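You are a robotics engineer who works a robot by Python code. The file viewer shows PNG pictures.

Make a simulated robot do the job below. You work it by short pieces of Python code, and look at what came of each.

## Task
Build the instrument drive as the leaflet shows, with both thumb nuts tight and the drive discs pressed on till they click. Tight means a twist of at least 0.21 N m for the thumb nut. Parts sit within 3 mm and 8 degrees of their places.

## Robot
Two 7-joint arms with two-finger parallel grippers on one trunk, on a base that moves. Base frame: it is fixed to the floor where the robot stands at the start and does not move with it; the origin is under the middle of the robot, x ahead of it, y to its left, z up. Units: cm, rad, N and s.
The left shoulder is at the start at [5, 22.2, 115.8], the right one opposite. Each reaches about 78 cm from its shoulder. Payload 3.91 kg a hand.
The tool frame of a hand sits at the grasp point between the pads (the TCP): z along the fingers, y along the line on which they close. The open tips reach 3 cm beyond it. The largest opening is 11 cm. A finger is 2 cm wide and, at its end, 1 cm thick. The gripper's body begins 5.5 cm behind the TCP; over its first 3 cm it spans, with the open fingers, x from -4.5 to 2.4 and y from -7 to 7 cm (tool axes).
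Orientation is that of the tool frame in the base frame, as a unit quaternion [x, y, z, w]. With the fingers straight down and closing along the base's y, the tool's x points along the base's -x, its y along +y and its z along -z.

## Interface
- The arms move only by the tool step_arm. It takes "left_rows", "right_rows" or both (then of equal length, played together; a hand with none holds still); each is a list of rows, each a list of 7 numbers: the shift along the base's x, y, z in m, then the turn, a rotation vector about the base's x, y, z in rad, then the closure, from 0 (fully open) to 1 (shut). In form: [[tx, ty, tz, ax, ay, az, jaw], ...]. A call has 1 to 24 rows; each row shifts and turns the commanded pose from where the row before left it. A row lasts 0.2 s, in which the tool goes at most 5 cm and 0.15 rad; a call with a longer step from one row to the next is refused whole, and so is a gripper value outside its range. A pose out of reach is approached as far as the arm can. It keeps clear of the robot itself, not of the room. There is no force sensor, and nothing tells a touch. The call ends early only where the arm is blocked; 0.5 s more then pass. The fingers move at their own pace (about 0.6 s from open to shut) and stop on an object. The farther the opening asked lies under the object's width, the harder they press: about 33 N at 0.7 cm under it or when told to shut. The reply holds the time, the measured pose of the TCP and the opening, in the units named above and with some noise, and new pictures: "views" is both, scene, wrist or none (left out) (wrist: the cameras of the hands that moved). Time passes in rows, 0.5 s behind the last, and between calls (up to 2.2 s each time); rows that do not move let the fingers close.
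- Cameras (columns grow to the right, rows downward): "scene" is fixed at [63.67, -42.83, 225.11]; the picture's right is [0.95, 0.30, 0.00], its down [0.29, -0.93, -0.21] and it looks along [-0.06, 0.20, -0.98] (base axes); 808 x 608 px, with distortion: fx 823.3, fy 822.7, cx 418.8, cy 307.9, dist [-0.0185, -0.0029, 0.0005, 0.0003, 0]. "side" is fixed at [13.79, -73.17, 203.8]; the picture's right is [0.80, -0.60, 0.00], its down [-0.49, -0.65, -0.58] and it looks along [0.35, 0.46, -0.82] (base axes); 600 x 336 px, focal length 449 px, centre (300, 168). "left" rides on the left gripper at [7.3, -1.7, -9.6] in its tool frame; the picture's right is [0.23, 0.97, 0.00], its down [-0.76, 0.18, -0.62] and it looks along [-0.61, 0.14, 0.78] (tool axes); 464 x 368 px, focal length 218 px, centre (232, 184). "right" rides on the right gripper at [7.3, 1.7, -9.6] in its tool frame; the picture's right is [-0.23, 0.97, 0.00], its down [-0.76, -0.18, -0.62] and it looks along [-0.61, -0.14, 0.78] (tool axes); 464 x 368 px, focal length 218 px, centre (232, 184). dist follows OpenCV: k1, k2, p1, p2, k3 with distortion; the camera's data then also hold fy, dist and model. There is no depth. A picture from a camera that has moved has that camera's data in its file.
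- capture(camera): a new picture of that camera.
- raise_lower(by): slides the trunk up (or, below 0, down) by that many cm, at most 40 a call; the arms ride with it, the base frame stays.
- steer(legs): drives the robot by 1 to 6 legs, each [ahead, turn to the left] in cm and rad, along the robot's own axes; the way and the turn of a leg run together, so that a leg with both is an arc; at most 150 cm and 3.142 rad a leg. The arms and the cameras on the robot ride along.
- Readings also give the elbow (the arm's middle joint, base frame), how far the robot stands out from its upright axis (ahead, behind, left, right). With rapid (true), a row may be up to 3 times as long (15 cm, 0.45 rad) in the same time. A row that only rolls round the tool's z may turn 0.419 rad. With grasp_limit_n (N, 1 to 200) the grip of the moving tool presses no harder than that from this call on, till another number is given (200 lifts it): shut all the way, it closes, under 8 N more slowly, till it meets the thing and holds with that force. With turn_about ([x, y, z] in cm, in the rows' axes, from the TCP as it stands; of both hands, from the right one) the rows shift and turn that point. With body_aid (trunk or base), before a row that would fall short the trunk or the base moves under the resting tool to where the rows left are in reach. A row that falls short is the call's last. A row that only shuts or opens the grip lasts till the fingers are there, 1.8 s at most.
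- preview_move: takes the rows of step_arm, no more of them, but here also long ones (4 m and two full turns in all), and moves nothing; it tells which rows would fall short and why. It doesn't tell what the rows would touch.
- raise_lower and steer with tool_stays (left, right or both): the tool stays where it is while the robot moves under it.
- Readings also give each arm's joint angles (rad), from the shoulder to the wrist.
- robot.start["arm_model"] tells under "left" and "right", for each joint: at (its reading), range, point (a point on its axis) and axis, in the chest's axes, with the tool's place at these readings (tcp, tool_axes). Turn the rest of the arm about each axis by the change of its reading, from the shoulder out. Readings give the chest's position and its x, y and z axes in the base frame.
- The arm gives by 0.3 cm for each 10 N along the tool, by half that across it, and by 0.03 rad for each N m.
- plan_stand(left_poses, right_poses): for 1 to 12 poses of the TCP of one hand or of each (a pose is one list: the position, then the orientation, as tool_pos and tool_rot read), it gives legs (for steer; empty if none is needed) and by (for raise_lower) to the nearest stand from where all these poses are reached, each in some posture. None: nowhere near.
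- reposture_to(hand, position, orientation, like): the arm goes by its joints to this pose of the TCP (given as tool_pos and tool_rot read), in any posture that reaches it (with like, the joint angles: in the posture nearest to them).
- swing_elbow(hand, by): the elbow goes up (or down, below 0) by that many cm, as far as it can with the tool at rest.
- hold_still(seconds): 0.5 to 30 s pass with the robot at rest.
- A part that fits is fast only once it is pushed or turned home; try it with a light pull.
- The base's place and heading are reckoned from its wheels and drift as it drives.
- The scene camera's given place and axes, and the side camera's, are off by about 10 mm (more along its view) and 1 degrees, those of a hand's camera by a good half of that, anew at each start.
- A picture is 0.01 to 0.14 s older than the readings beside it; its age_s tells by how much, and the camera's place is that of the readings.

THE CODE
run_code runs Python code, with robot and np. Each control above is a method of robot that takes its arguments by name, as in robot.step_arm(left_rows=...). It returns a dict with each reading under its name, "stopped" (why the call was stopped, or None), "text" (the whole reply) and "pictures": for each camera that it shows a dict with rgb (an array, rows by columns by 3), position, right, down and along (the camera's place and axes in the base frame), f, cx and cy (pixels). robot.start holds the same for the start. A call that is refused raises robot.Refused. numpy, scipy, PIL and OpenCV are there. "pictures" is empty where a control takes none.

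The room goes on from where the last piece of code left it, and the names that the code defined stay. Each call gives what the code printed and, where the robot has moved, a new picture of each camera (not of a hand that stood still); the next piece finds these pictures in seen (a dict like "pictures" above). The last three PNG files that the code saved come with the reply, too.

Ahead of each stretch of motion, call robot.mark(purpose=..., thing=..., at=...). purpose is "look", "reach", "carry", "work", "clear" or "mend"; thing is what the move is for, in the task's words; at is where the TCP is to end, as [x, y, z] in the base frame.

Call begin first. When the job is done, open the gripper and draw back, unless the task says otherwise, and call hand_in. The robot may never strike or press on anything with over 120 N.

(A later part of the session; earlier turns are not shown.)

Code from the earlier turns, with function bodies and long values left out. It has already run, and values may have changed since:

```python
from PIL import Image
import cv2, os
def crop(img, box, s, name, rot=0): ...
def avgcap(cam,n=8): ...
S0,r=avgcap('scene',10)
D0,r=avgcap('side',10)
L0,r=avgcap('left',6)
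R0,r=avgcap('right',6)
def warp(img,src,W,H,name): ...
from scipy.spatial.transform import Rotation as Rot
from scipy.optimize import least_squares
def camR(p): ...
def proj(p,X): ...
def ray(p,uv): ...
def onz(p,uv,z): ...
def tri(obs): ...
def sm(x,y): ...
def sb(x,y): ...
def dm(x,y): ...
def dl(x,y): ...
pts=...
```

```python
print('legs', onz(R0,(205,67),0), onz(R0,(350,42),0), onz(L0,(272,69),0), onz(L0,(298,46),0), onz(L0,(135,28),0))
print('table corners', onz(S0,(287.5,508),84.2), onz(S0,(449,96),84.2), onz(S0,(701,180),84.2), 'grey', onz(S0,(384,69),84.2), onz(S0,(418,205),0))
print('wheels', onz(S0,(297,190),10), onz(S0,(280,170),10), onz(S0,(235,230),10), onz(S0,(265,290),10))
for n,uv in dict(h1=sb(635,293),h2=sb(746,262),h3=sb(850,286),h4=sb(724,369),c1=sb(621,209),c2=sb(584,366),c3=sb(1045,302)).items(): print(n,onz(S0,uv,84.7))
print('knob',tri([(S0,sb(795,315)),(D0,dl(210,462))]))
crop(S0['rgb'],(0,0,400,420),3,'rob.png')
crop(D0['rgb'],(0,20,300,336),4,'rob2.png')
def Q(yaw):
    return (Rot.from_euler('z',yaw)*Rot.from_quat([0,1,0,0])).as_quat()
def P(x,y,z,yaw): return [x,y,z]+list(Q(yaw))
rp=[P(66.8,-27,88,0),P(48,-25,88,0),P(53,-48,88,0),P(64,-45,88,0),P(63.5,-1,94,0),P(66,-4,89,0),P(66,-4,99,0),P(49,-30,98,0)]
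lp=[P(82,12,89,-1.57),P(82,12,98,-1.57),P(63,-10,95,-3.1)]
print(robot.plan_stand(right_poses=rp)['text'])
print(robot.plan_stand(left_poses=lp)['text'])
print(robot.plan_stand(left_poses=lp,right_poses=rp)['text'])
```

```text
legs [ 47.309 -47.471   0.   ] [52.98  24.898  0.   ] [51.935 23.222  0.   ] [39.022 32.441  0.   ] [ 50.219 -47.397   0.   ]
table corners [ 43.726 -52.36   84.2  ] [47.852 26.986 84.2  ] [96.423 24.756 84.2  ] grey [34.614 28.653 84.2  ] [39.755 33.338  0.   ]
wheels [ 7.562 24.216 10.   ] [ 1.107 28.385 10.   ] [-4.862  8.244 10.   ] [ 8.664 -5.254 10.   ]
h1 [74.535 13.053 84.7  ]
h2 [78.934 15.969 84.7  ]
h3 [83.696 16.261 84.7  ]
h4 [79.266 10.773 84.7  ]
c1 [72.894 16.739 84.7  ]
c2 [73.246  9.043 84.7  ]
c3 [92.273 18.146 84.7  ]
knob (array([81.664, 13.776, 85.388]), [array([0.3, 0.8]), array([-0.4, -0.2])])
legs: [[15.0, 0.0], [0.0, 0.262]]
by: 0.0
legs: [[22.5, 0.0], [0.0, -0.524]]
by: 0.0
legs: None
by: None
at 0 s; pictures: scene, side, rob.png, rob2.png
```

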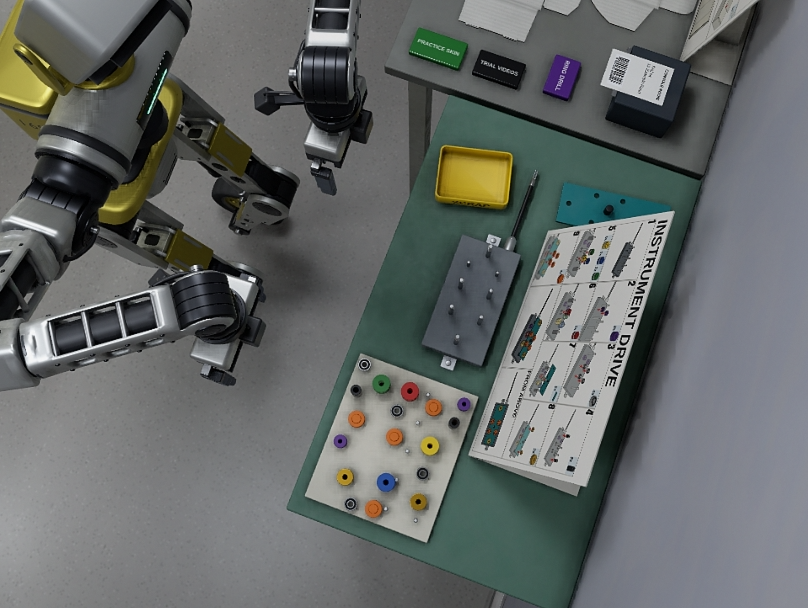

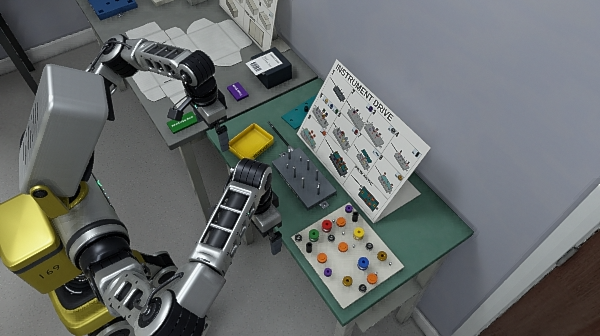

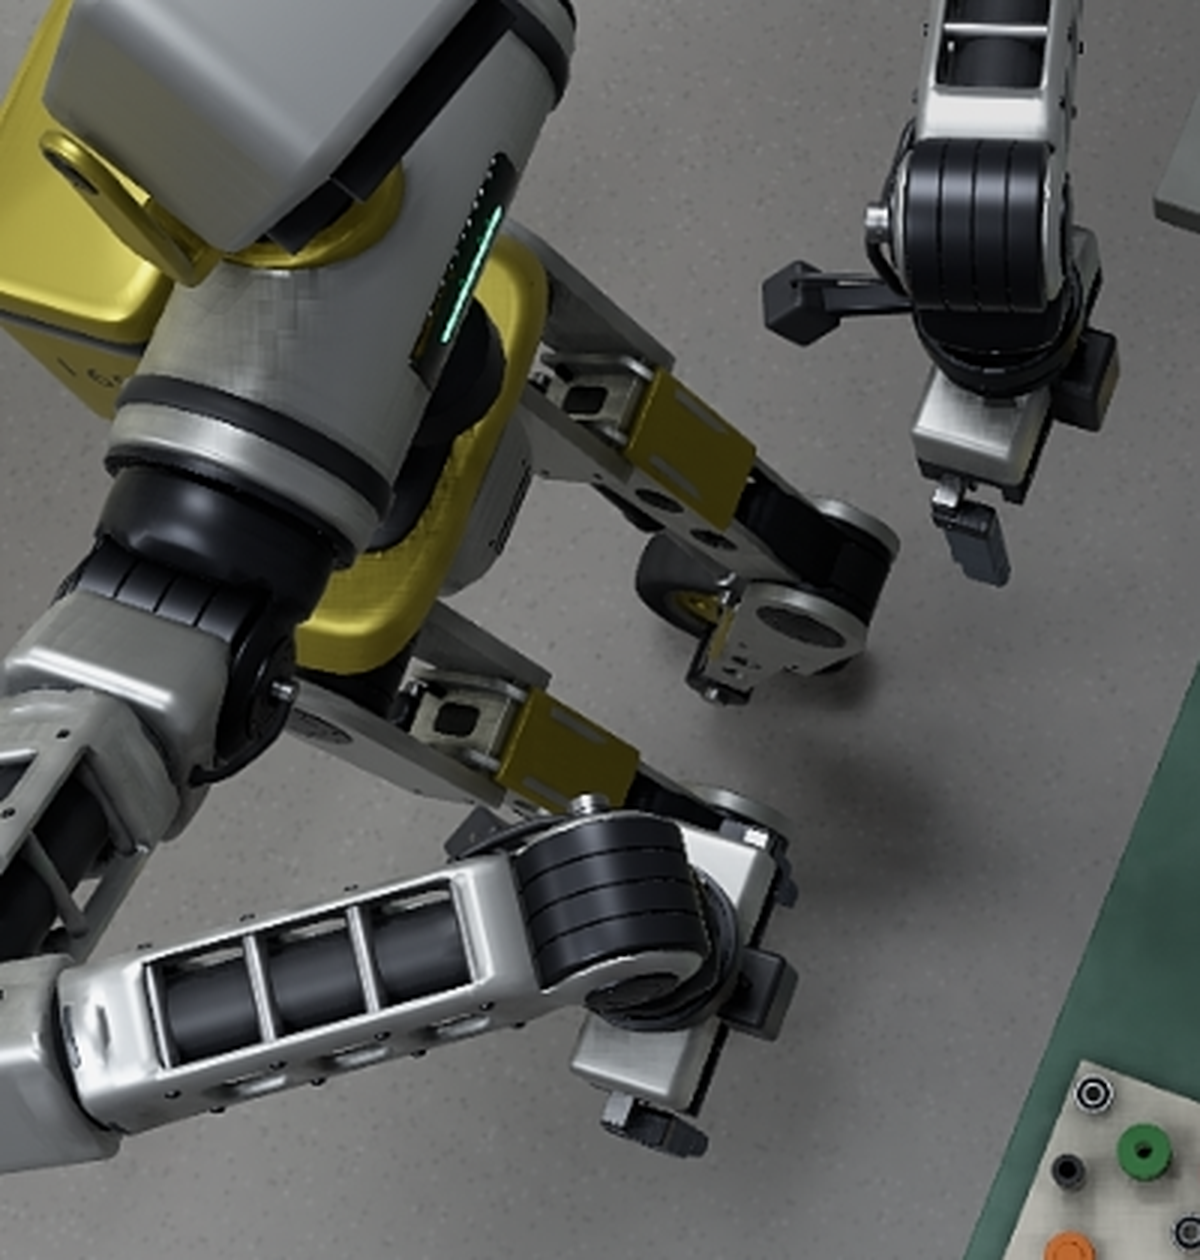

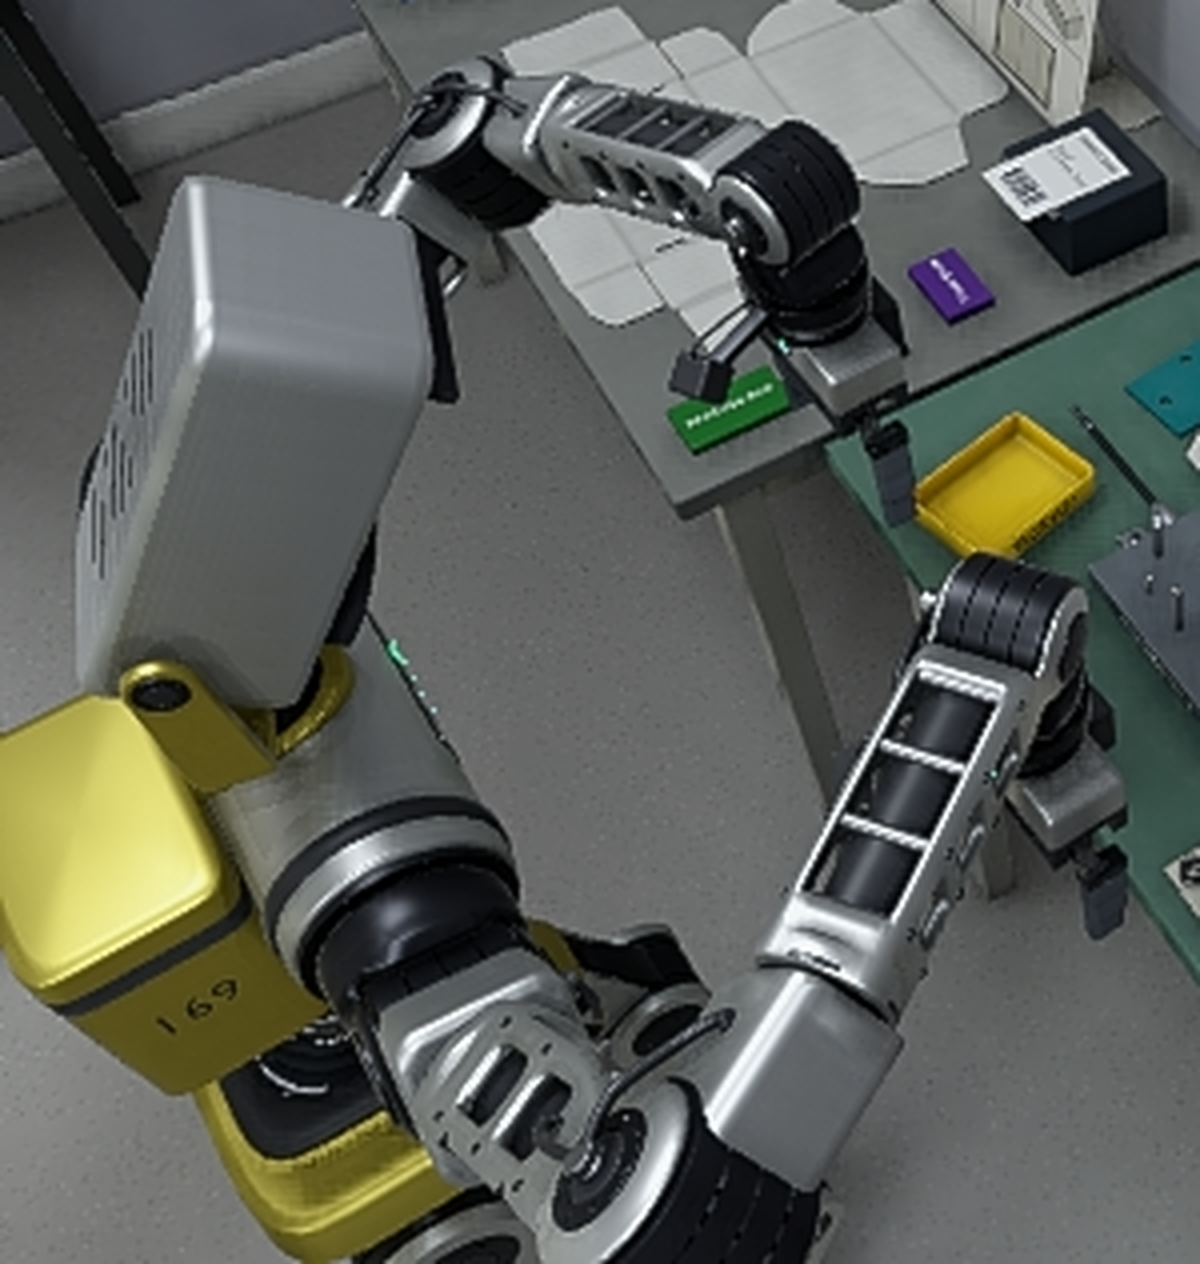

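```python
for i in range(4):
    p=robot.capture(camera='right')['pictures']['right']; print(p['position'],p['right'].tolist(),p['along'].tolist(),p['age_s'])
AM=robot.start['arm_model']
def fk(side,q):
    m=AM[side]; R=np.eye(3); t=np.zeros(3); pts=[]
    for i in range(7):
        a=np.array(m['axis'][i]); a=a/np.linalg.norm(a); p=np.array(m['point'][i])
        pts.append(R@p+t)
        Ri=Rot.from_rotvec(a*(q[i]-m['at'][i])).as_matrix()
        t=t+R@(p-Ri@p); R=R@Ri
    return R@np.array(m['tcp'])+t, R@np.array(m['tool_axes']).T, np.array(pts)
def Ryaw(yaw): return Rot.from_quat(Q(yaw)).as_matrix()
def ik(side,X,yaw,stand,q0=None,zc=115.8):
    Rb=Rot.from_euler('z',stand[2]).as_matrix()
    Xc=Rb.T@(np.array(X)-[stand[0],stand[1],zc]); Rc=Rb.T@Ryaw(yaw)
    m=AM[side]; lo,hi=np.array(m['range']).T
    q0=np.array(m['at']) if q0 is None else q0
    def f(q):
        p,R,_=fk(side,q)
        return np.r_[p-Xc,20*Rot.from_matrix(R@Rc.T).as_rotvec(),0.02*(q-q0)]
    s=least_squares(f,np.clip(q0,lo+.051,hi-.051),bounds=(lo+.05,hi-.05))
    return s.x,np.linalg.norm(s.fun[:6]),Rb@fk(side,s.x)[2][3]+[stand[0],stand[1],zc]
for stand in [(20,0,-0.2),(21,0,-0.15)]:
    print(stand)
    for X in [(66.8,-27,88),(48,-25,88),(48,-25,98),(53,-48,88),(64,-45,88),(63.5,-1,94),(66,-4,89),(66,-4,99)]:
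        print(' R',X,*ik('right',X,-1.6,stand))
    for X,y in [((81.7,13.7,88),-1.5),((81.7,13.7,98),-1.5),((63,-10.5,94),-0.06)]:
        print(' L',X,*ik('left',X,y,stand))
rp=[P(66.8,-27,88,-1.6),P(48,-25,88,-1.6),P(53,-48,88,-1.6),P(64,-45,88,-1.6),P(63.5,-1,94,-1.6),P(66,-4,89,-1.6),P(66,-4,99,-1.6),P(49,-30,98,-1.6)]
lp=[P(81.7,13.7,88,-1.5),P(81.7,13.7,98,-1.5),P(63,-10.5,95,-0.06)]
print(robot.plan_stand(left_poses=lp,right_poses=rp)['text'])
print(robot.plan_stand(left_poses=lp)['text'])
print(robot.plan_stand(right_poses=rp)['text'])
```

```text
[ 28.06 -28.6  126.65] [0.2276, 0.9737, 0.0004] [0.6067, -0.1414, -0.7823] 0.027
[ 28.06 -28.6  126.65] [0.2276, 0.9737, 0.0004] [0.6067, -0.1414, -0.7823] 0.027
[ 28.06 -28.6  126.65] [0.2276, 0.9737, 0.0004] [0.6067, -0.1414, -0.7823] 0.027
[ 28.06 -28.6  126.65] [0.2276, 0.9737, 0.0004] [0.6067, -0.1414, -0.7823] 0.027
(20, 0, -0.2)
 R (66.8, -27, 88) [-1.102  2.516  0.683  1.731 -1.244  0.778 -0.907] 6.33541636077907 [ 39.648 -43.403 125.649]
 R (48, -25, 88) [-1.076  2.454  0.632  2.246 -1.631  0.871 -0.344] 0.0001352286110862869 [ 38.146 -44.702 125.65 ]
 R (48, -25, 98) [-0.639  2.516  0.542  2.298 -1.163  0.885 -0.606] 0.00010515031198459966 [ 32.992 -42.246 134.62 ]
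 R (53, -48, 88) [-0.869  2.307  0.143  1.679 -1.021  0.751 -1.482] 5.888120281259292e-05 [ 32.512 -47.515 127.331]
 R (64, -45, 88) [-1.102  2.516  0.369  1.362 -0.842  0.829 -1.523] 1.405247879355204 [ 39.421 -43.807 125.224]
 R (63.5, -1, 94) [-1.102  2.516  1.049  2.097 -1.391  0.74  -0.386] 16.587851421369066 [ 39.721 -43.027 126.268]
 R (66, -4, 89) [-1.102  2.516  0.916  2.055 -1.432  0.651 -0.45 ] 17.343696933575973 [ 39.72  -43.148 126.033]
 R (66, -4, 99) [-1.102  2.516  1.14   1.995 -1.313  0.871 -0.478] 14.371015628422745 [ 39.706 -42.954 126.436]
 L (81.7, 13.7, 88) [ 1.905  0.515 -2.516  1.621 -1.842  0.71  -2.952] 10.613472754699815 [ 57.06   29.088 122.951]
 L (81.7, 13.7, 98) [ 2.144  0.535 -2.516  1.743 -1.715  0.817 -2.952] 12.285681757082106 [ 54.563  30.125 128.651]
 L (63, -10.5, 94) [ 1.607  0.168 -1.71   1.474 -1.522  1.442 -1.702] 2.0408173670611734e-05 [ 58.991  17.858 116.599]
(21, 0, -0.15)
 R (66.8, -27, 88) [-1.102  2.516  0.648  1.725 -1.23   0.807 -0.883] 4.15854944554654 [ 42.777 -42.41  125.595]
 R (48, -25, 88) [-1.089  2.325  0.637  2.324 -1.718  0.94  -0.291] 0.00013579907669143804 [ 38.862 -46.282 124.224]
 R (48, -25, 98) [-0.527  2.516  0.413  2.38  -1.151  0.817 -0.595] 0.00011246234155595565 [ 33.919 -41.404 136.125]
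 R (53, -48, 88) [-0.761  2.161  0.088  1.756 -1.171  0.799 -1.407] 6.575135122435432e-05 [ 31.756 -49.016 126.518]
 R (64, -45, 88) [-1.079  2.494  0.285  1.374 -0.788  0.826 -1.552] 3.9140341394443586e-05 [ 41.879 -43.346 125.473]
 R (63.5, -1, 94) [-1.102  2.516  1.041  2.097 -1.389  0.775 -0.341] 14.727477203140975 [ 42.848 -41.994 126.254]
 R (66, -4, 89) [-1.102  2.516  0.902  2.054 -1.431  0.678 -0.409] 15.386043822863744 [ 42.85  -42.124 126.007]
 R (66, -4, 99) [-1.102  2.516  1.137  1.991 -1.308  0.919 -0.436] 12.389763474339803 [ 42.829 -41.918 126.43 ]
 L (81.7, 13.7, 88) [ 1.906  0.448 -2.516  1.617 -1.825  0.691 -2.952] 10.535227768589696 [ 57.079  29.002 123.266]
 L (81.7, 13.7, 98) [ 2.145  0.467 -2.516  1.741 -1.7    0.782 -2.952] 12.200527051587061 [ 54.478  29.906 129.171]
 L (63, -10.5, 94) [ 1.608  0.103 -1.711  1.455 -1.518  1.44  -1.705] 1.930493138510444e-05 [ 58.891  17.838 116.644]
legs: None
by: None
legs: [[22.5, 0.0], [0.0, -0.524]]
by: 0.0
legs: [[15.0, 0.0], [0.0, 0.262]]
by: 0.0
at 0 s; pictures: scene, side
```

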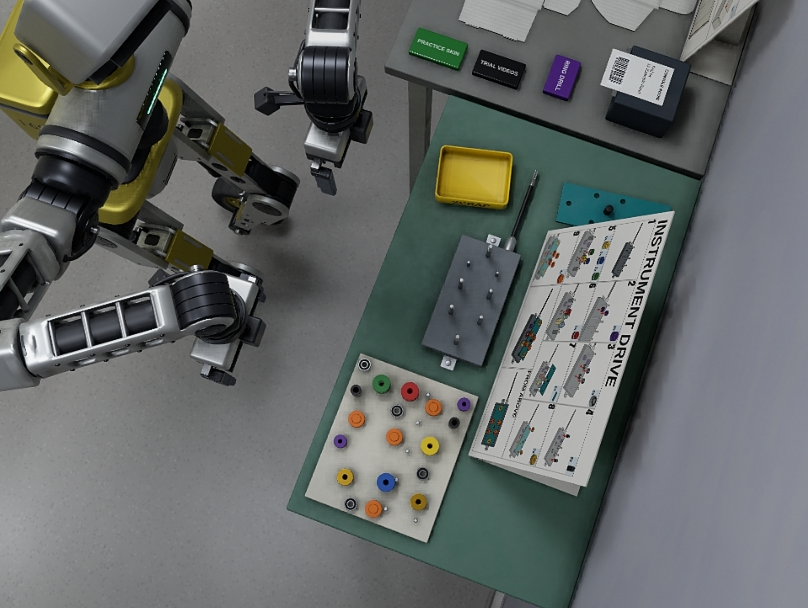

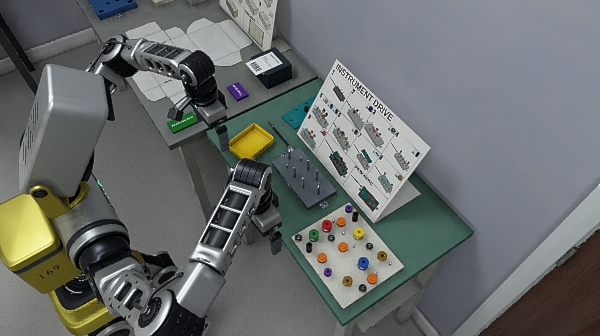

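```python
rng=np.random.default_rng(0)
def allik(side,X,yaw,stand,n=14,zc=115.8):
    lo,hi=np.array(AM[side]['range']).T; out=[]
    for i in range(n):
        q,e,el=ik(side,X,yaw,stand,rng.uniform(lo,hi)*0.7+0.3*(lo+hi)/2,zc)
        if e<0.01: out.append((q,el))
    return out
st=(21,0,-0.15)
for X in [(66,-4,89),(48,-25,88)]:
    print(X)
    for q,el in allik('right',X,-1.6,st): print('  ',q,el)
print('L')
for q,el in allik('left',(81.7,13.7,88),-1.5,st): print('  ',q,el)
```

```text
(66, -4, 89)
   [ 0.909 -0.043 -0.903  1.37   0.709 -1.957  2.445] [ 46.947 -23.516  98.548]
   [ 1.058  0.05  -1.125  1.37  -2.175  1.822 -0.568] [ 48.784 -26.359 101.933]
   [ 1.358  0.123 -1.543  1.37  -1.778  1.53  -0.443] [ 51.174 -28.714 109.573]
   [ 1.607  0.087 -1.885  1.37  -1.47   1.273 -0.429] [ 52.005 -27.858 116.245]
   [ 0.909 -0.043 -0.903  1.37   0.709 -1.957  2.445] [ 46.947 -23.516  98.548]
   [ 1.624  0.081 -1.91   1.37  -1.447  1.255 -0.431] [ 52.021 -27.699 116.718]
   [ 1.673  0.062 -1.979  1.37  -1.38   1.201 -0.44 ] [ 52.034 -27.177 118.042]
   [ 1.155  0.088 -1.262  1.37  -2.036  1.731 -0.513] [ 49.723 -27.547 104.303]
(48, -25, 88)
   [ 0.425  0.819 -0.641  2.324  1.001 -1.957  2.487] [ 29.589 -44.927  97.142]
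   [-0.939  2.516  0.433  2.324 -1.651  0.714 -0.256] [ 40.819 -42.416 128.868]
   [ 1.733  0.999 -2.124  2.324  1.343 -1.209  2.793] [ 36.303 -49.167 117.597]
   [ 0.854  1.03  -1.145  2.324 -1.966  1.655 -0.493] [ 32.066 -49.008 105.334]
   [ 0.425  0.819 -0.641  2.324  1.001 -1.957  2.487] [ 29.589 -44.927  97.141]
   [-0.939  2.516  0.433  2.324 -1.652  0.714 -0.256] [ 40.819 -42.416 128.868]
   [ 0.425  0.819 -0.641  2.324  1.001 -1.957  2.487] [ 29.589 -44.927  97.141]
   [ 0.596  0.938 -0.849  2.324 -2.048  1.814 -0.567] [ 30.703 -47.305 100.965]
L
   [ 1.02   0.293 -0.606  0.968 -2.466  1.795  2.088] [ 55.524  24.857 102.121]
   [ 1.415  0.483 -1.59   0.968 -1.633  1.417  2.283] [ 57.714  29.115 111.532]
   [ 1.371  0.482 -1.494  0.968  1.434 -1.457 -0.863] [ 57.546  29.117 110.536]
   [ 1.725 -0.351  2.324  0.968  1.005  1.111  1.368] [ 55.937   8.209 118.815]
   [ 1.087 -0.351  0.817  0.968  2.271  1.727  1.409] [ 53.469   8.582 103.791]
   [ 0.981  0.229 -0.451  0.968  0.516 -1.838 -1.119] [ 55.122  23.292 101.068]
   [ 1.178  0.429 -1.054  0.968  1.083 -1.636 -0.92 ] [ 56.637  28.002 106.069]
   [ 1.725 -0.351  2.324  0.968  1.005  1.111  1.368] [ 55.937   8.209 118.815]
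   [ 1.562  0.459 -1.918  0.968 -1.373  1.28   2.273] [ 58.186  28.475 114.891]
at 0 s; pictures: none, as the robot has not moved
```

```python
rp=[P(66.8,-27,88,-1.6),P(48,-25,88,-1.6),P(53,-48,88,-1.6),P(64,-45,88,-1.6),P(63.5,-1,94,-1.6),P(48,-25,98,-1.6),P(81.7,13.7,88,-1.5),P(81.7,13.7,97,-1.5),P(63,-10.5,95,-0.06)]
print(robot.plan_stand(right_poses=rp)['text'])
qn=np.array([1.3,0.4,-1.5,1.6,-1.7,1.5,-0.5])
for stand in [(19.3,10.5,0.5),(19,9,0.45),(20.7,11.7,0.3)]:
    print(stand)
    for p in [(66.8,-27,88,-1.6),(48,-25,88,-1.6),(48,-25,98,-1.6),(53,-48,88,-1.6),(64,-45,88,-1.6),(63.5,-1,94,-1.6),(62.5,-17.5,94,-1.6),(81.7,13.7,88,-1.5),(81.7,13.7,97,-1.5),(63,-10.5,95,-0.06)]:
        q,e,el=ik('right',p[:3],p[3],stand,qn); print('  ',p,q,round(e,2),el)
# robot's body features
print('knee L',tri([(S0,(272,207)),(D0,(168,257))]))
print('hip',onz(S0,(182,90),85),onz(S0,(135,218),85),onz(S0,(100,220),85))
print('knee',onz(S0,(299,182),42),onz(S0,(262,282),42),onz(S0,(280,165),42))
```

```text
legs: [[0.0, -0.321], [23.72, 0.0], [0.0, 1.892]]
by: -20.0
(19.3, 10.5, 0.5)
   (66.8, -27, 88, -1.6) [ 1.279  1.905 -1.671  1.81  -1.565  1.183 -1.143] 0.0 [ 41.447 -35.501 117.874]
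   (48, -25, 88, -1.6) [ 1.085  2.432 -1.853  2.416 -1.787  0.899 -1.036] 0.0 [ 27.56  -34.072 125.252]
   (48, -25, 98, -1.6) [ 1.84   2.516 -1.57   2.448 -1.585  1.896 -1.111] 1.7 [ 24.067 -33.936 109.696]
   (53, -48, 88, -1.6) [ 1.471  2.322 -1.874  1.463 -1.456  1.205 -1.932] 0.0 [ 28.813 -35.889 117.088]
   (64, -45, 88, -1.6) [ 1.433  2.003 -1.838  1.284 -1.395  1.214 -1.801] 0.0 [ 38.305 -36.154 116.745]
   (63.5, -1, 94, -1.6) [ 1.344  1.384 -1.432  2.213 -1.654  1.528 -0.214] 0.0 [ 54.627 -28.429 114.388]
   (62.5, -17.5, 94, -1.6) [ 1.361  1.933 -1.521  2.193 -1.596  1.409 -0.778] 0.0 [ 40.602 -35.707 117.702]
   (81.7, 13.7, 88, -1.5) [ 1.35   0.623 -1.471  1.081 -1.715  1.461 -0.684] 0.0 [ 63.623  -8.537 110.443]
   (81.7, 13.7, 97, -1.5) [ 1.497  0.648 -1.425  1.136 -1.667  1.638 -0.662] 0.0 [ 64.031  -9.057 114.259]
   (63, -10.5, 95, -0.06) [ 1.367  1.728 -1.455  2.246 -1.6    1.484 -2.06 ] 0.0 [ 46.31  -33.917 116.566]
(19, 9, 0.45)
   (66.8, -27, 88, -1.6) [ 1.266  1.799 -1.626  1.815 -1.589  1.213 -1.075] 0.0 [ 41.827 -37.349 117.124]
   (48, -25, 88, -1.6) [ 1.113  2.32  -1.805  2.45  -1.829  0.969 -0.92 ] 0.0 [ 27.811 -37.092 123.715]
   (48, -25, 98, -1.6) [ 1.116  2.516 -1.382  2.463 -1.371  1.245 -1.148] 0.95 [ 23.012 -34.876 126.218]
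   (53, -48, 88, -1.6) [ 1.427  2.26  -1.854  1.543 -1.461  1.181 -1.843] 0.0 [ 28.075 -38.162 117.742]
   (64, -45, 88, -1.6) [ 1.379  1.933 -1.786  1.344 -1.406  1.203 -1.719] 0.0 [ 37.781 -38.279 117.041]
   (63.5, -1, 94, -1.6) [ 1.35   1.24  -1.423  2.148 -1.664  1.558 -0.189] 0.0 [ 55.329 -28.675 113.555]
   (62.5, -17.5, 94, -1.6) [ 1.355  1.795 -1.492  2.177 -1.606  1.436 -0.705] 0.0 [ 41.904 -37.333 116.949]
   (81.7, 13.7, 88, -1.5) [ 1.368  0.467 -1.479  0.922 -1.715  1.461 -0.736] 0.0 [ 62.484  -7.563 110.43 ]
   (81.7, 13.7, 97, -1.5) [ 1.513  0.495 -1.438  0.984 -1.672  1.63  -0.709] 0.0 [ 62.963  -8.204 114.493]
   (63, -10.5, 95, -0.06) [ 1.366  1.58  -1.435  2.208 -1.61   1.514 -2.002] 0.0 [ 47.668 -34.902 115.714]
(20.7, 11.7, 0.3)
   (66.8, -27, 88, -1.6) [ 1.257  1.633 -1.565  1.753 -1.609  1.264 -1.116] 0.0 [ 40.991 -36.508 115.76 ]
   (48, -25, 88, -1.6) [ 1.155  2.177 -1.742  2.403 -1.806  1.052 -0.974] 0.0 [ 26.061 -36.677 121.681]
   (48, -25, 98, -1.6) [ 1.479  2.312 -1.472  2.462 -1.508  1.542 -1.089] 0.0 [ 21.236 -35.79  117.697]
   (53, -48, 88, -1.6) [ 1.398  2.069 -1.811  1.479 -1.445  1.19  -1.865] 0.0 [ 28.196 -37.585 117.475]
   (64, -45, 88, -1.6) [ 1.3    1.744 -1.683  1.263 -1.404  1.226 -1.755] 0.0 [ 37.82  -37.31  116.429]
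   (63.5, -1, 94, -1.6) [ 1.359  1.104 -1.426  2.111 -1.674  1.582 -0.243] 0.0 [ 53.848 -28.2   112.9  ]
   (62.5, -17.5, 94, -1.6) [ 1.35   1.635 -1.461  2.125 -1.617  1.47  -0.748] 0.0 [ 40.986 -36.509 115.99 ]
   (81.7, 13.7, 88, -1.5) [ 1.377  0.309 -1.494  0.858 -1.722  1.464 -0.792] 0.0 [ 61.334  -6.475 110.374]
   (81.7, 13.7, 97, -1.5) [ 1.521  0.338 -1.448  0.924 -1.672  1.627 -0.762] 0.0 [ 61.838  -7.197 114.599]
   (63, -10.5, 95, -0.06) [ 1.372  1.43  -1.425  2.162 -1.622  1.544 -2.052] 0.0 [ 46.463 -34.148 114.871]
knee L (array([16.615,  3.735, 61.734]), [array([-1.9, -4.1]), array([2.7, 0.9])])
hip [ 0.232 13.118 85.   ] [  1.106 -12.753  85.   ] [ -4.777 -14.961  85.   ]
knee [15.704 16.271 42.   ] [15.554 -9.266 42.   ] [ 9.994 18.983 42.   ]
at 0 s; pictures: scene, side
```

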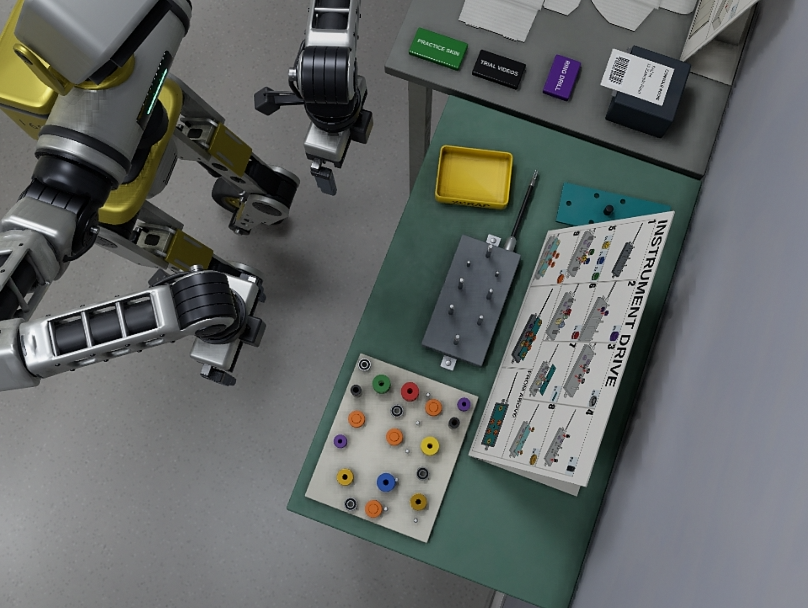

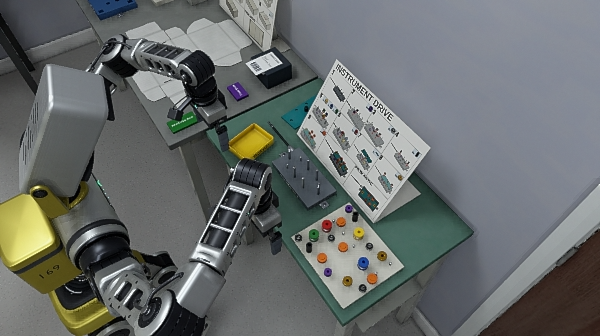

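```python
from PIL import ImageDraw
def toolpose(r,side='right'):
    return np.array(r[side+'_tool_pos'],float), Rot.from_quat(r[side+'_tool_rot']).as_matrix()
tp,tR=toolpose(robot.start)
Rc=camR(R0)@tR; tc=tR.T@(R0['position']-tp); print(Rc,tc)
Rc_nom=np.array([[-0.2272,0.9738,0],[-0.762,-0.1778,-0.6227],[-0.6064,-0.1415,0.7825]])
CT=dict(position=tc,right=Rc[0],down=Rc[1],along=Rc[2],f=218.,cx=232.,cy=184.)
def overlay(p,lines,box,s,name,rot=0,gamma=1.0,pts=None):
    x0,y0,x1,y1=box
    a=(255*(p['rgb'][y0:y1,x0:x1]/255.)**gamma).astype(np.uint8)
    im=Image.fromarray(a).resize((int((x1-x0)*s),int((y1-y0)*s)),Image.BICUBIC); d=ImageDraw.Draw(im)
    for L in lines:
        col=(255,0,255)
        if isinstance(L,tuple): L,col=L
        uv=(proj(p,L)-[x0,y0])*s
        d.line([tuple(u) for u in uv],fill=col,width=1)
    if pts is not None:
        for u in pts:
            u=(np.array(u)-[x0,y0])*s; d.ellipse([u[0]-1.5,u[1]-1.5,u[0]+1.5,u[1]+1.5],fill=(0,255,255))
    if rot: im=im.rotate(rot,expand=True)
    im.save(name); return im
def fingerlines(g):
    L=[]
    for sg in (1,-1):
        L.append(np.array([[1,sg*g/2,-3],[1,sg*g/2,3],[-1,sg*g/2,3],[-1,sg*g/2,-3]]))
        L.append(np.array([[1,sg*g/2,3],[1,sg*(g/2+1),3],[1,sg*(g/2+1),1]]))
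    return L
CT['rgb']=R0['rgb']
overlay(CT,fingerlines(11),(0,90,464,300),4,'f.png',gamma=0.55)
crop((255*(S0['rgb']/255.)**0.6).astype(np.uint8),(290,120,390,210),10,'f2.png')
```

```text
[[-0.229  0.973 -0.002]
 [-0.761 -0.181 -0.623]
 [-0.606 -0.141  0.783]] [ 7.297  1.745 -9.753]
at 0 s; pictures: f.png, f2.png
```

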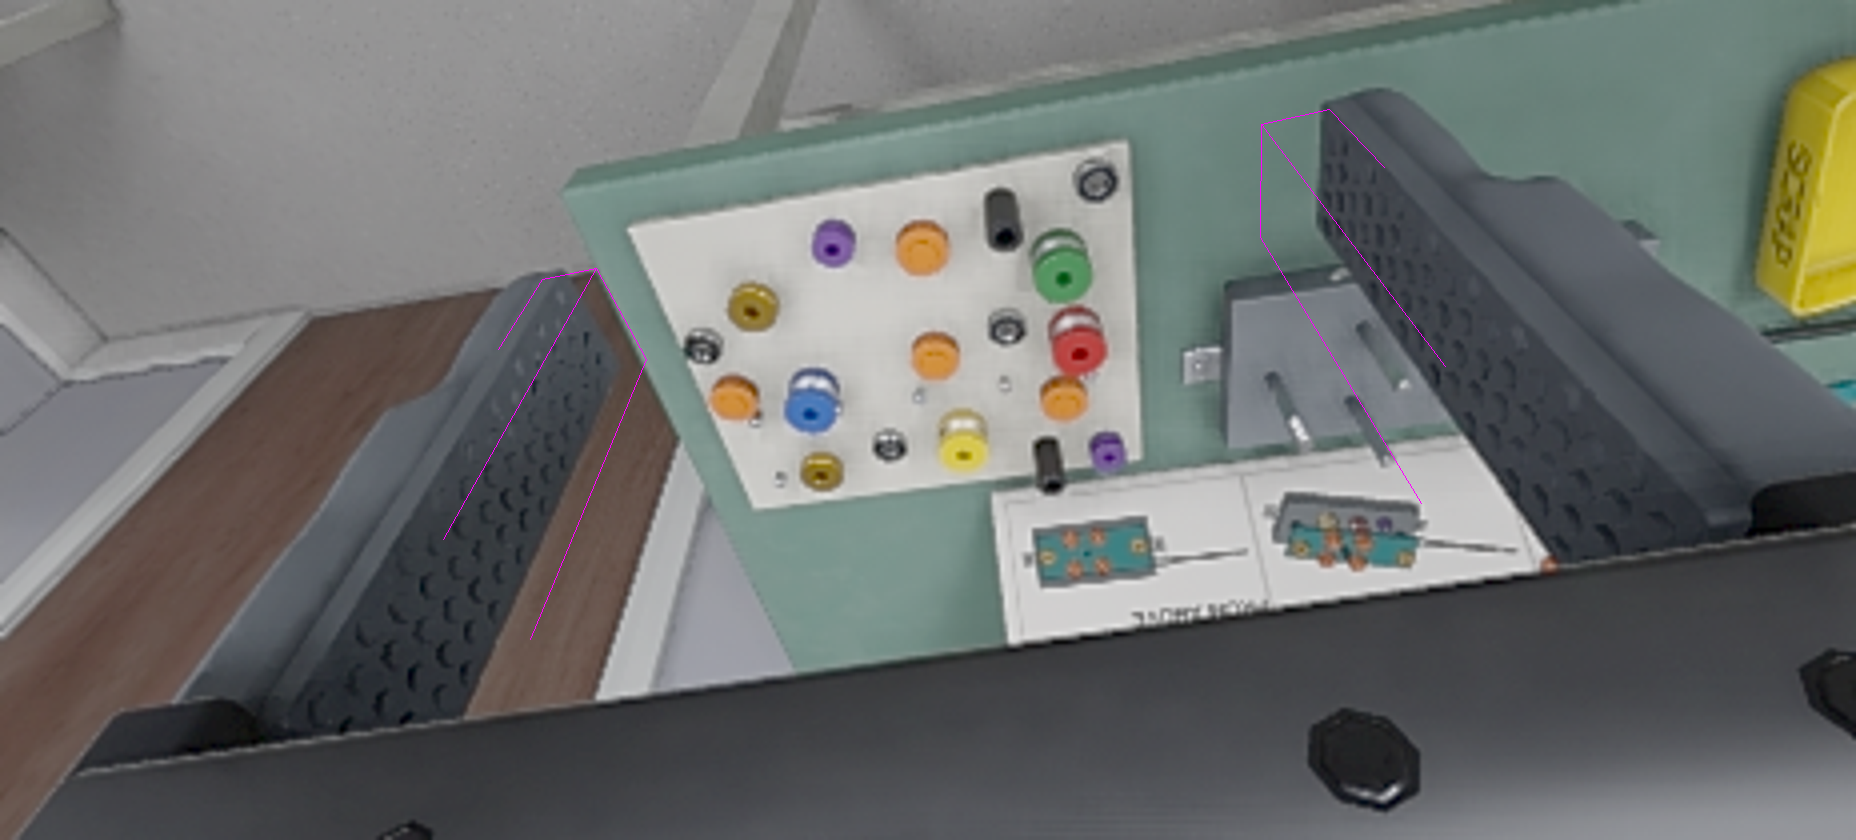

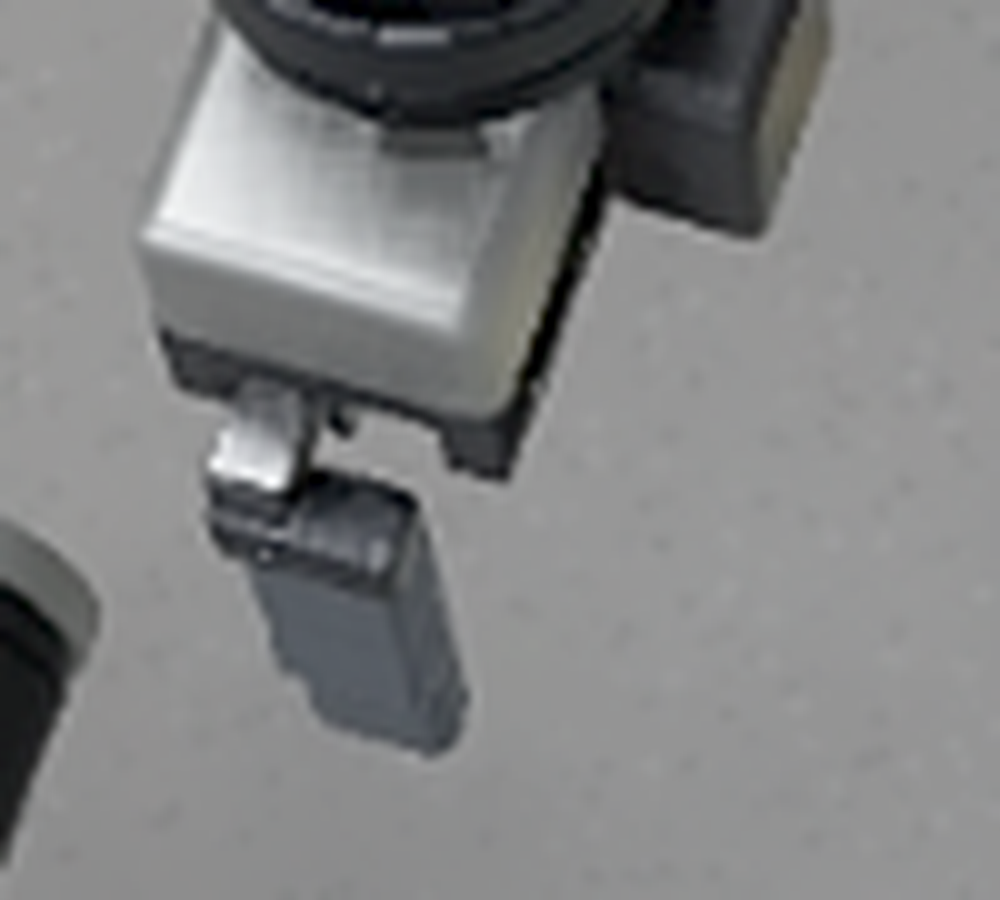

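```python
def onplane(p,uv,ax,v):
    o,d=ray(p,uv); return o+d*(v-o[ax])/d[ax]
def c4(x,y): return (x/4,90+y/4)
for uv,y in [((1322,103),5.5),((1318,228),5.5),((562,272),-5.5),((616,362),-5.5),((1566,562),5.5),((466,716),-5.5),((1700,530),5.5),((275,730),-5.5)]:
    print(uv,onplane(CT,c4(*uv),1,y),onplane(CT,c4(*uv),2,3),onplane(CT,c4(*uv),0,1),onplane(CT,c4(*uv),0,-1))
tp,tR=toolpose(robot.start,'left')
Rc=camR(L0)@tR; tc=tR.T@(L0['position']-tp); print(Rc,tc)
CTL=dict(position=tc,right=Rc[0],down=Rc[1],along=Rc[2],f=218.,cx=232.,cy=184.,rgb=L0['rgb'])
overlay(CTL,fingerlines(11),(0,90,464,300),4,'f.png',gamma=0.55)
# finger tips from the fixed cameras
print(tri([(S0,(290+450/10,120+755/10)),(D0,(905/4,20+520/4))]))
```

```text
(1322, 103) [2.312 5.5   0.564] [1.135 6.387 3.   ] [1.    6.488 3.279] [-1.     7.995  7.418]
(1318, 228) [0.596 5.5   0.498] [-1.039  6.416  3.   ] [ 1.     5.274 -0.12 ] [-1.     6.394  2.94 ]
(562, 272) [ 1.543 -5.5    2.016] [ 1.063 -6.106  3.   ] [ 1.    -6.184  3.128] [-1.    -8.703  7.22 ]
(616, 362) [-0.33  -5.5    2.063] [-0.935 -6.074  3.   ] [ 1.    -4.236  0.002] [-1.    -6.136  3.101]
(1566, 562) [ 0.69   5.5   -5.183] [-11.139  12.224   3.   ] [ 1.     5.324 -5.398] [-1.     6.461 -4.014]
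(466, 716) [-0.49  -5.5   -4.364] [-11.129 -15.4     3.   ] [ 1.    -4.114 -5.395] [-1.    -5.975 -4.011]
(1700, 530) [ 2.149  5.5   -6.097] [-10.66   14.843   3.   ] [ 1.     6.338 -5.281] [-1.     7.797 -3.861]
(275, 730) [ 1.586 -5.5   -5.672] [-10.545 -20.891   3.   ] [ 1.    -6.243 -5.253] [-1.    -8.781 -3.823]
[[ 0.227  0.974 -0.001]
 [-0.761  0.177 -0.625]
 [-0.608  0.143  0.781]] [ 7.412 -1.704 -9.482]
(array([ 40.23 ,  -7.542, 114.926]), [array([-0.4, -1.1]), array([0.6, 0.2])])
at 0 s; pictures: f.png
```

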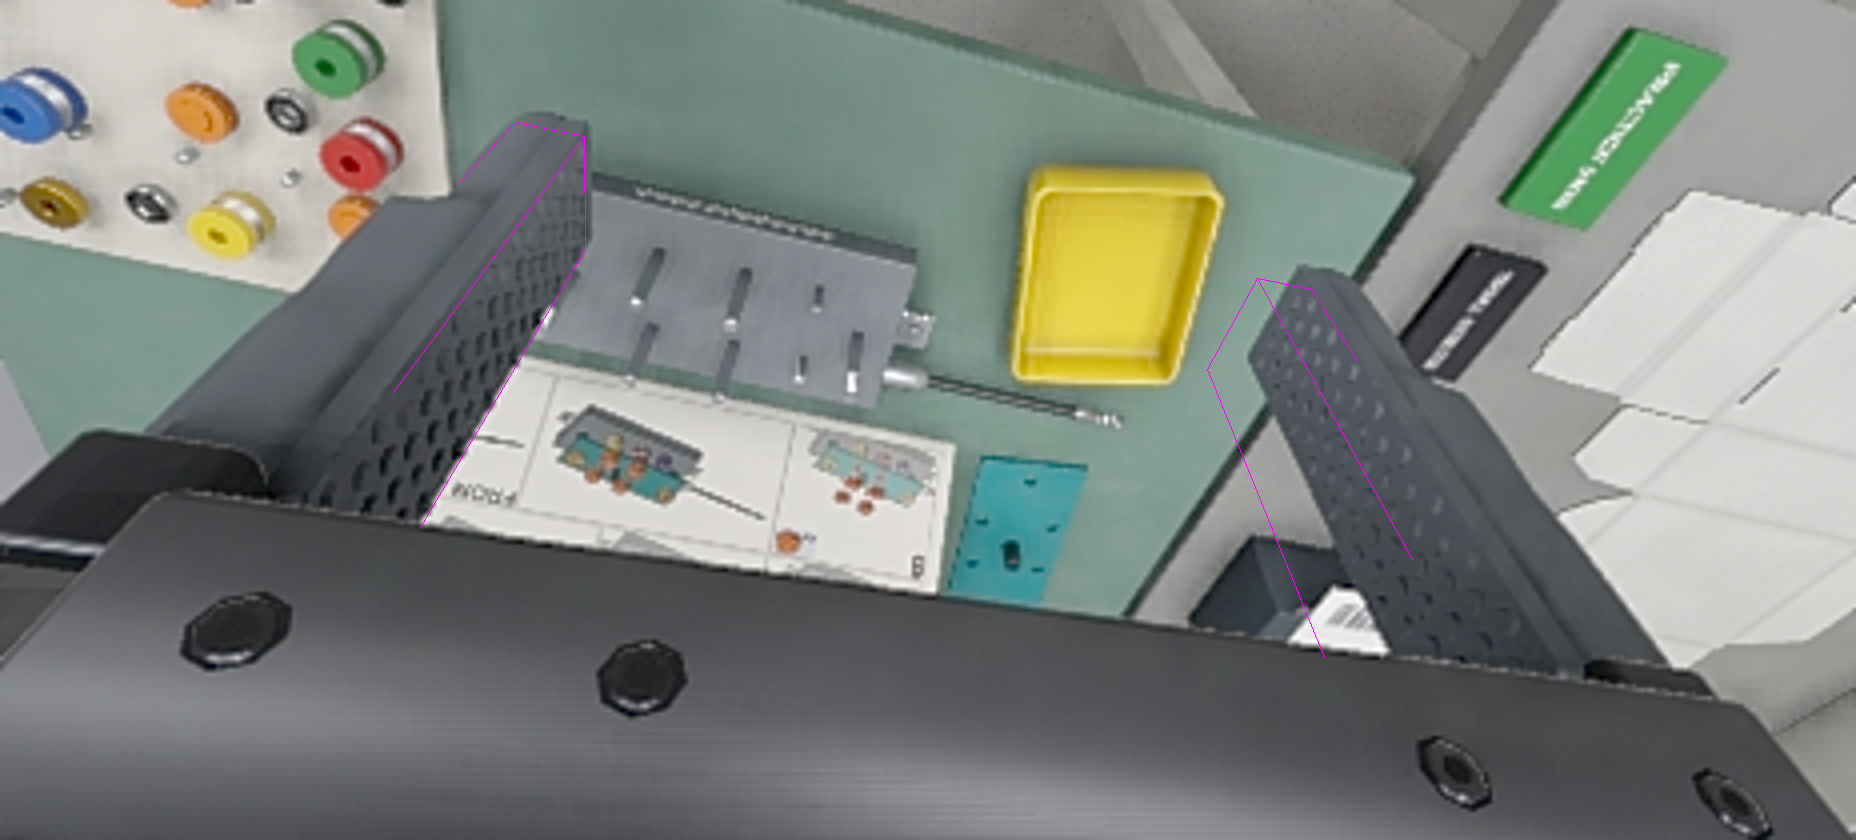

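```python
robot.mark(purpose='reach',thing='purple roller',at=[66.8,-27.2,88])
r=robot.steer(legs=[[12,0.35]])
print(r['text'])
R1,_=avgcap('right',4); L1,_=avgcap('left',4); r1=r
print(R1['position'],R1['along'])
```

```text
time_s: 1.8
left_tool_pos: [50.34, 14.53, 120.14]
left_tool_rot: [-0.174, 0.985, 0.001, -0.001]
left_finger_gap: 10.98
left_joint angles: [2.037, 0.134, -1.403, 1.332, -1.155, 1.883, -1.838]
left_elbow: [33.11, 35.57, 129.64]
right_tool_pos: [55.35, -14.19, 117.03]
right_tool_rot: [-0.174, 0.985, 0.0, 0.0]
right_finger_gap: 11.0
right_joint angles: [-0.199, 2.241, 0.532, 1.902, -0.867, 1.581, -2.557]
right_elbow: [37.43, -36.6, 134.33]
trunk travel left (down, up): [-40.0, 8.2]
robot x, y, heading: [12.07, 1.58, 0.353]
stands out: [44.9, 29.3, 30.6, 52.4]
chest position: [11.82, 1.98, 115.76]
chest axes: [[0.939, 0.344, -0.0003], [-0.344, 0.939, -0.0001], [0.0002, 0.0002, 1.0]]
[ 48.13 -15.25 126.65] [ 0.619  0.078 -0.782]
at 2 s; pictures: scene, right, left, side
```

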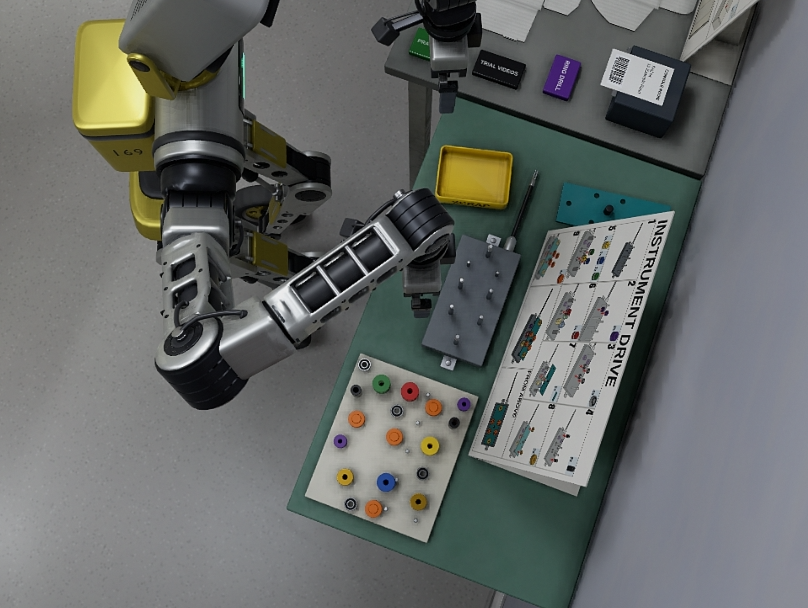

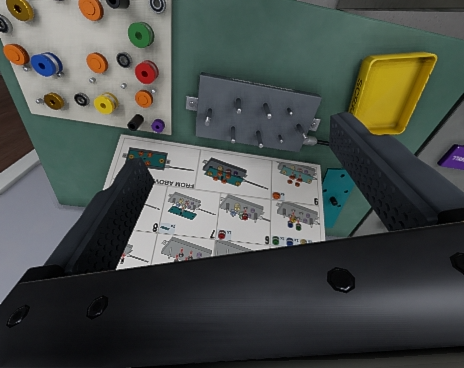

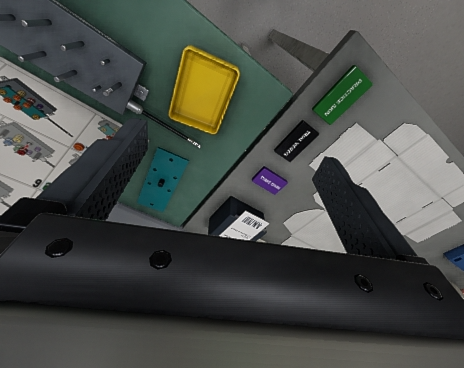

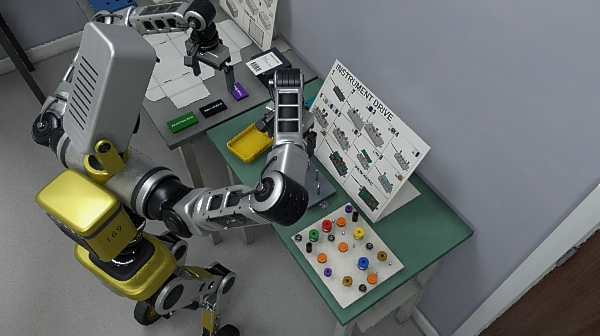

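```python
crop(R1['rgb'],(100,60,360,270),7,'r.png',180)
STAND=(11.82,1.98,0.351)
def longrow(p0,y0,p1,y1,j=0): 
    d=(np.array(p1)-p0)/100; return [*d,0,0,y1-y0,j]
a=(55.35,-14.19,117.0)
print(robot.preview_move(right_rows=[longrow(a,0.35,(66.8,-27.2,96),-1.6),longrow((66.8,-27.2,96),0,(66.8,-27.2,88),0),longrow((66.8,-27.2,88),0,(66,-4,97),0),longrow((66,-4,97),0,(66,-4,89),0)])['text'])
q0=np.array(r1['right_joint angles'])
Rb=Rot.from_euler('z',STAND[2]).as_matrix(); tb=np.array([STAND[0],STAND[1],115.76])
for X,y in [((57,-22,106),-0.7),((58,-25,104),-0.5)]:
    q1,e,el=ik('right',X,y,STAND,np.array([1.4,1.2,-1.4,2.0,-1.6,1.6,-1.5])); print(q1,e,el)
    for s in np.linspace(0,1,9):
        p,R,pts=fk('right',q0+(q1-q0)*s); print('   ',Rb@p+tb,Rb@R[:,2],Rb@pts[3]+tb)
```

```text
every row is in reach
[ 1.573  1.46  -1.247  2.024 -1.424  1.862 -1.505] 7.498436877899174e-06 [ 39.104 -42.973 116.443]
    [ 55.399 -14.307 116.884] [-0.    -0.001 -1.   ] [ 37.127 -36.586 134.321]
    [ 55.63  -19.987 116.872] [ 0.034  0.012 -0.999] [ 34.082 -39.821 132.437]
    [ 55.261 -24.337 115.667] [ 0.042  0.041 -0.998] [ 31.923 -42.425 129.601]
    [ 54.818 -27.034 113.569] [ 0.032  0.079 -0.996] [ 30.849 -44.287 126.227]
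    [ 54.639 -28.041 111.09 ] [ 0.012  0.113 -0.993] [ 30.923 -45.358 122.783]
    [ 54.841 -27.582 108.764] [-0.011  0.132 -0.991] [ 32.058 -45.656 119.732]
    [ 55.378 -26.079 107.006] [-0.028  0.122 -0.992] [ 34.03  -45.263 117.478]
    [ 56.132 -24.047 106.046] [-0.028  0.079 -0.997] [ 36.511 -44.313 116.315]
    [ 57.   -22.   105.96] [ 0. -0. -1.] [ 39.104 -42.973 116.403]
[ 1.527  1.531 -1.276  1.981 -1.471  1.801 -1.83 ] 1.1897931111074202e-05 [ 37.292 -43.945 116.239]
    [ 55.399 -14.307 116.884] [-0.    -0.001 -1.   ] [ 37.127 -36.586 134.321]
    [ 55.928 -20.068 116.84 ] [ 0.04   0.004 -0.999] [ 34.122 -39.653 132.639]
    [ 55.786 -24.701 115.66 ] [ 0.054  0.024 -0.998] [ 31.895 -42.18  130.053]
    [ 55.467 -27.848 113.545] [ 0.049  0.054 -0.997] [ 30.632 -44.064 126.915]
    [ 55.331 -29.399 110.929] [ 0.032  0.084 -0.996] [ 30.406 -45.254 123.625]
    [ 55.547 -29.497 108.308] [ 0.011  0.102 -0.995] [ 31.169 -45.756 120.588]
    [ 56.121 -28.484 106.109] [-0.008  0.098 -0.995] [ 32.755 -45.629 118.166]
    [ 56.971 -26.822 104.616] [-0.015  0.065 -0.998] [ 34.905 -44.979 116.645]
    [ 58.   -25.   103.96] [ 0. -0. -1.] [ 37.292 -43.945 116.199]
at 2 s; pictures: scene, side, r.png
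```

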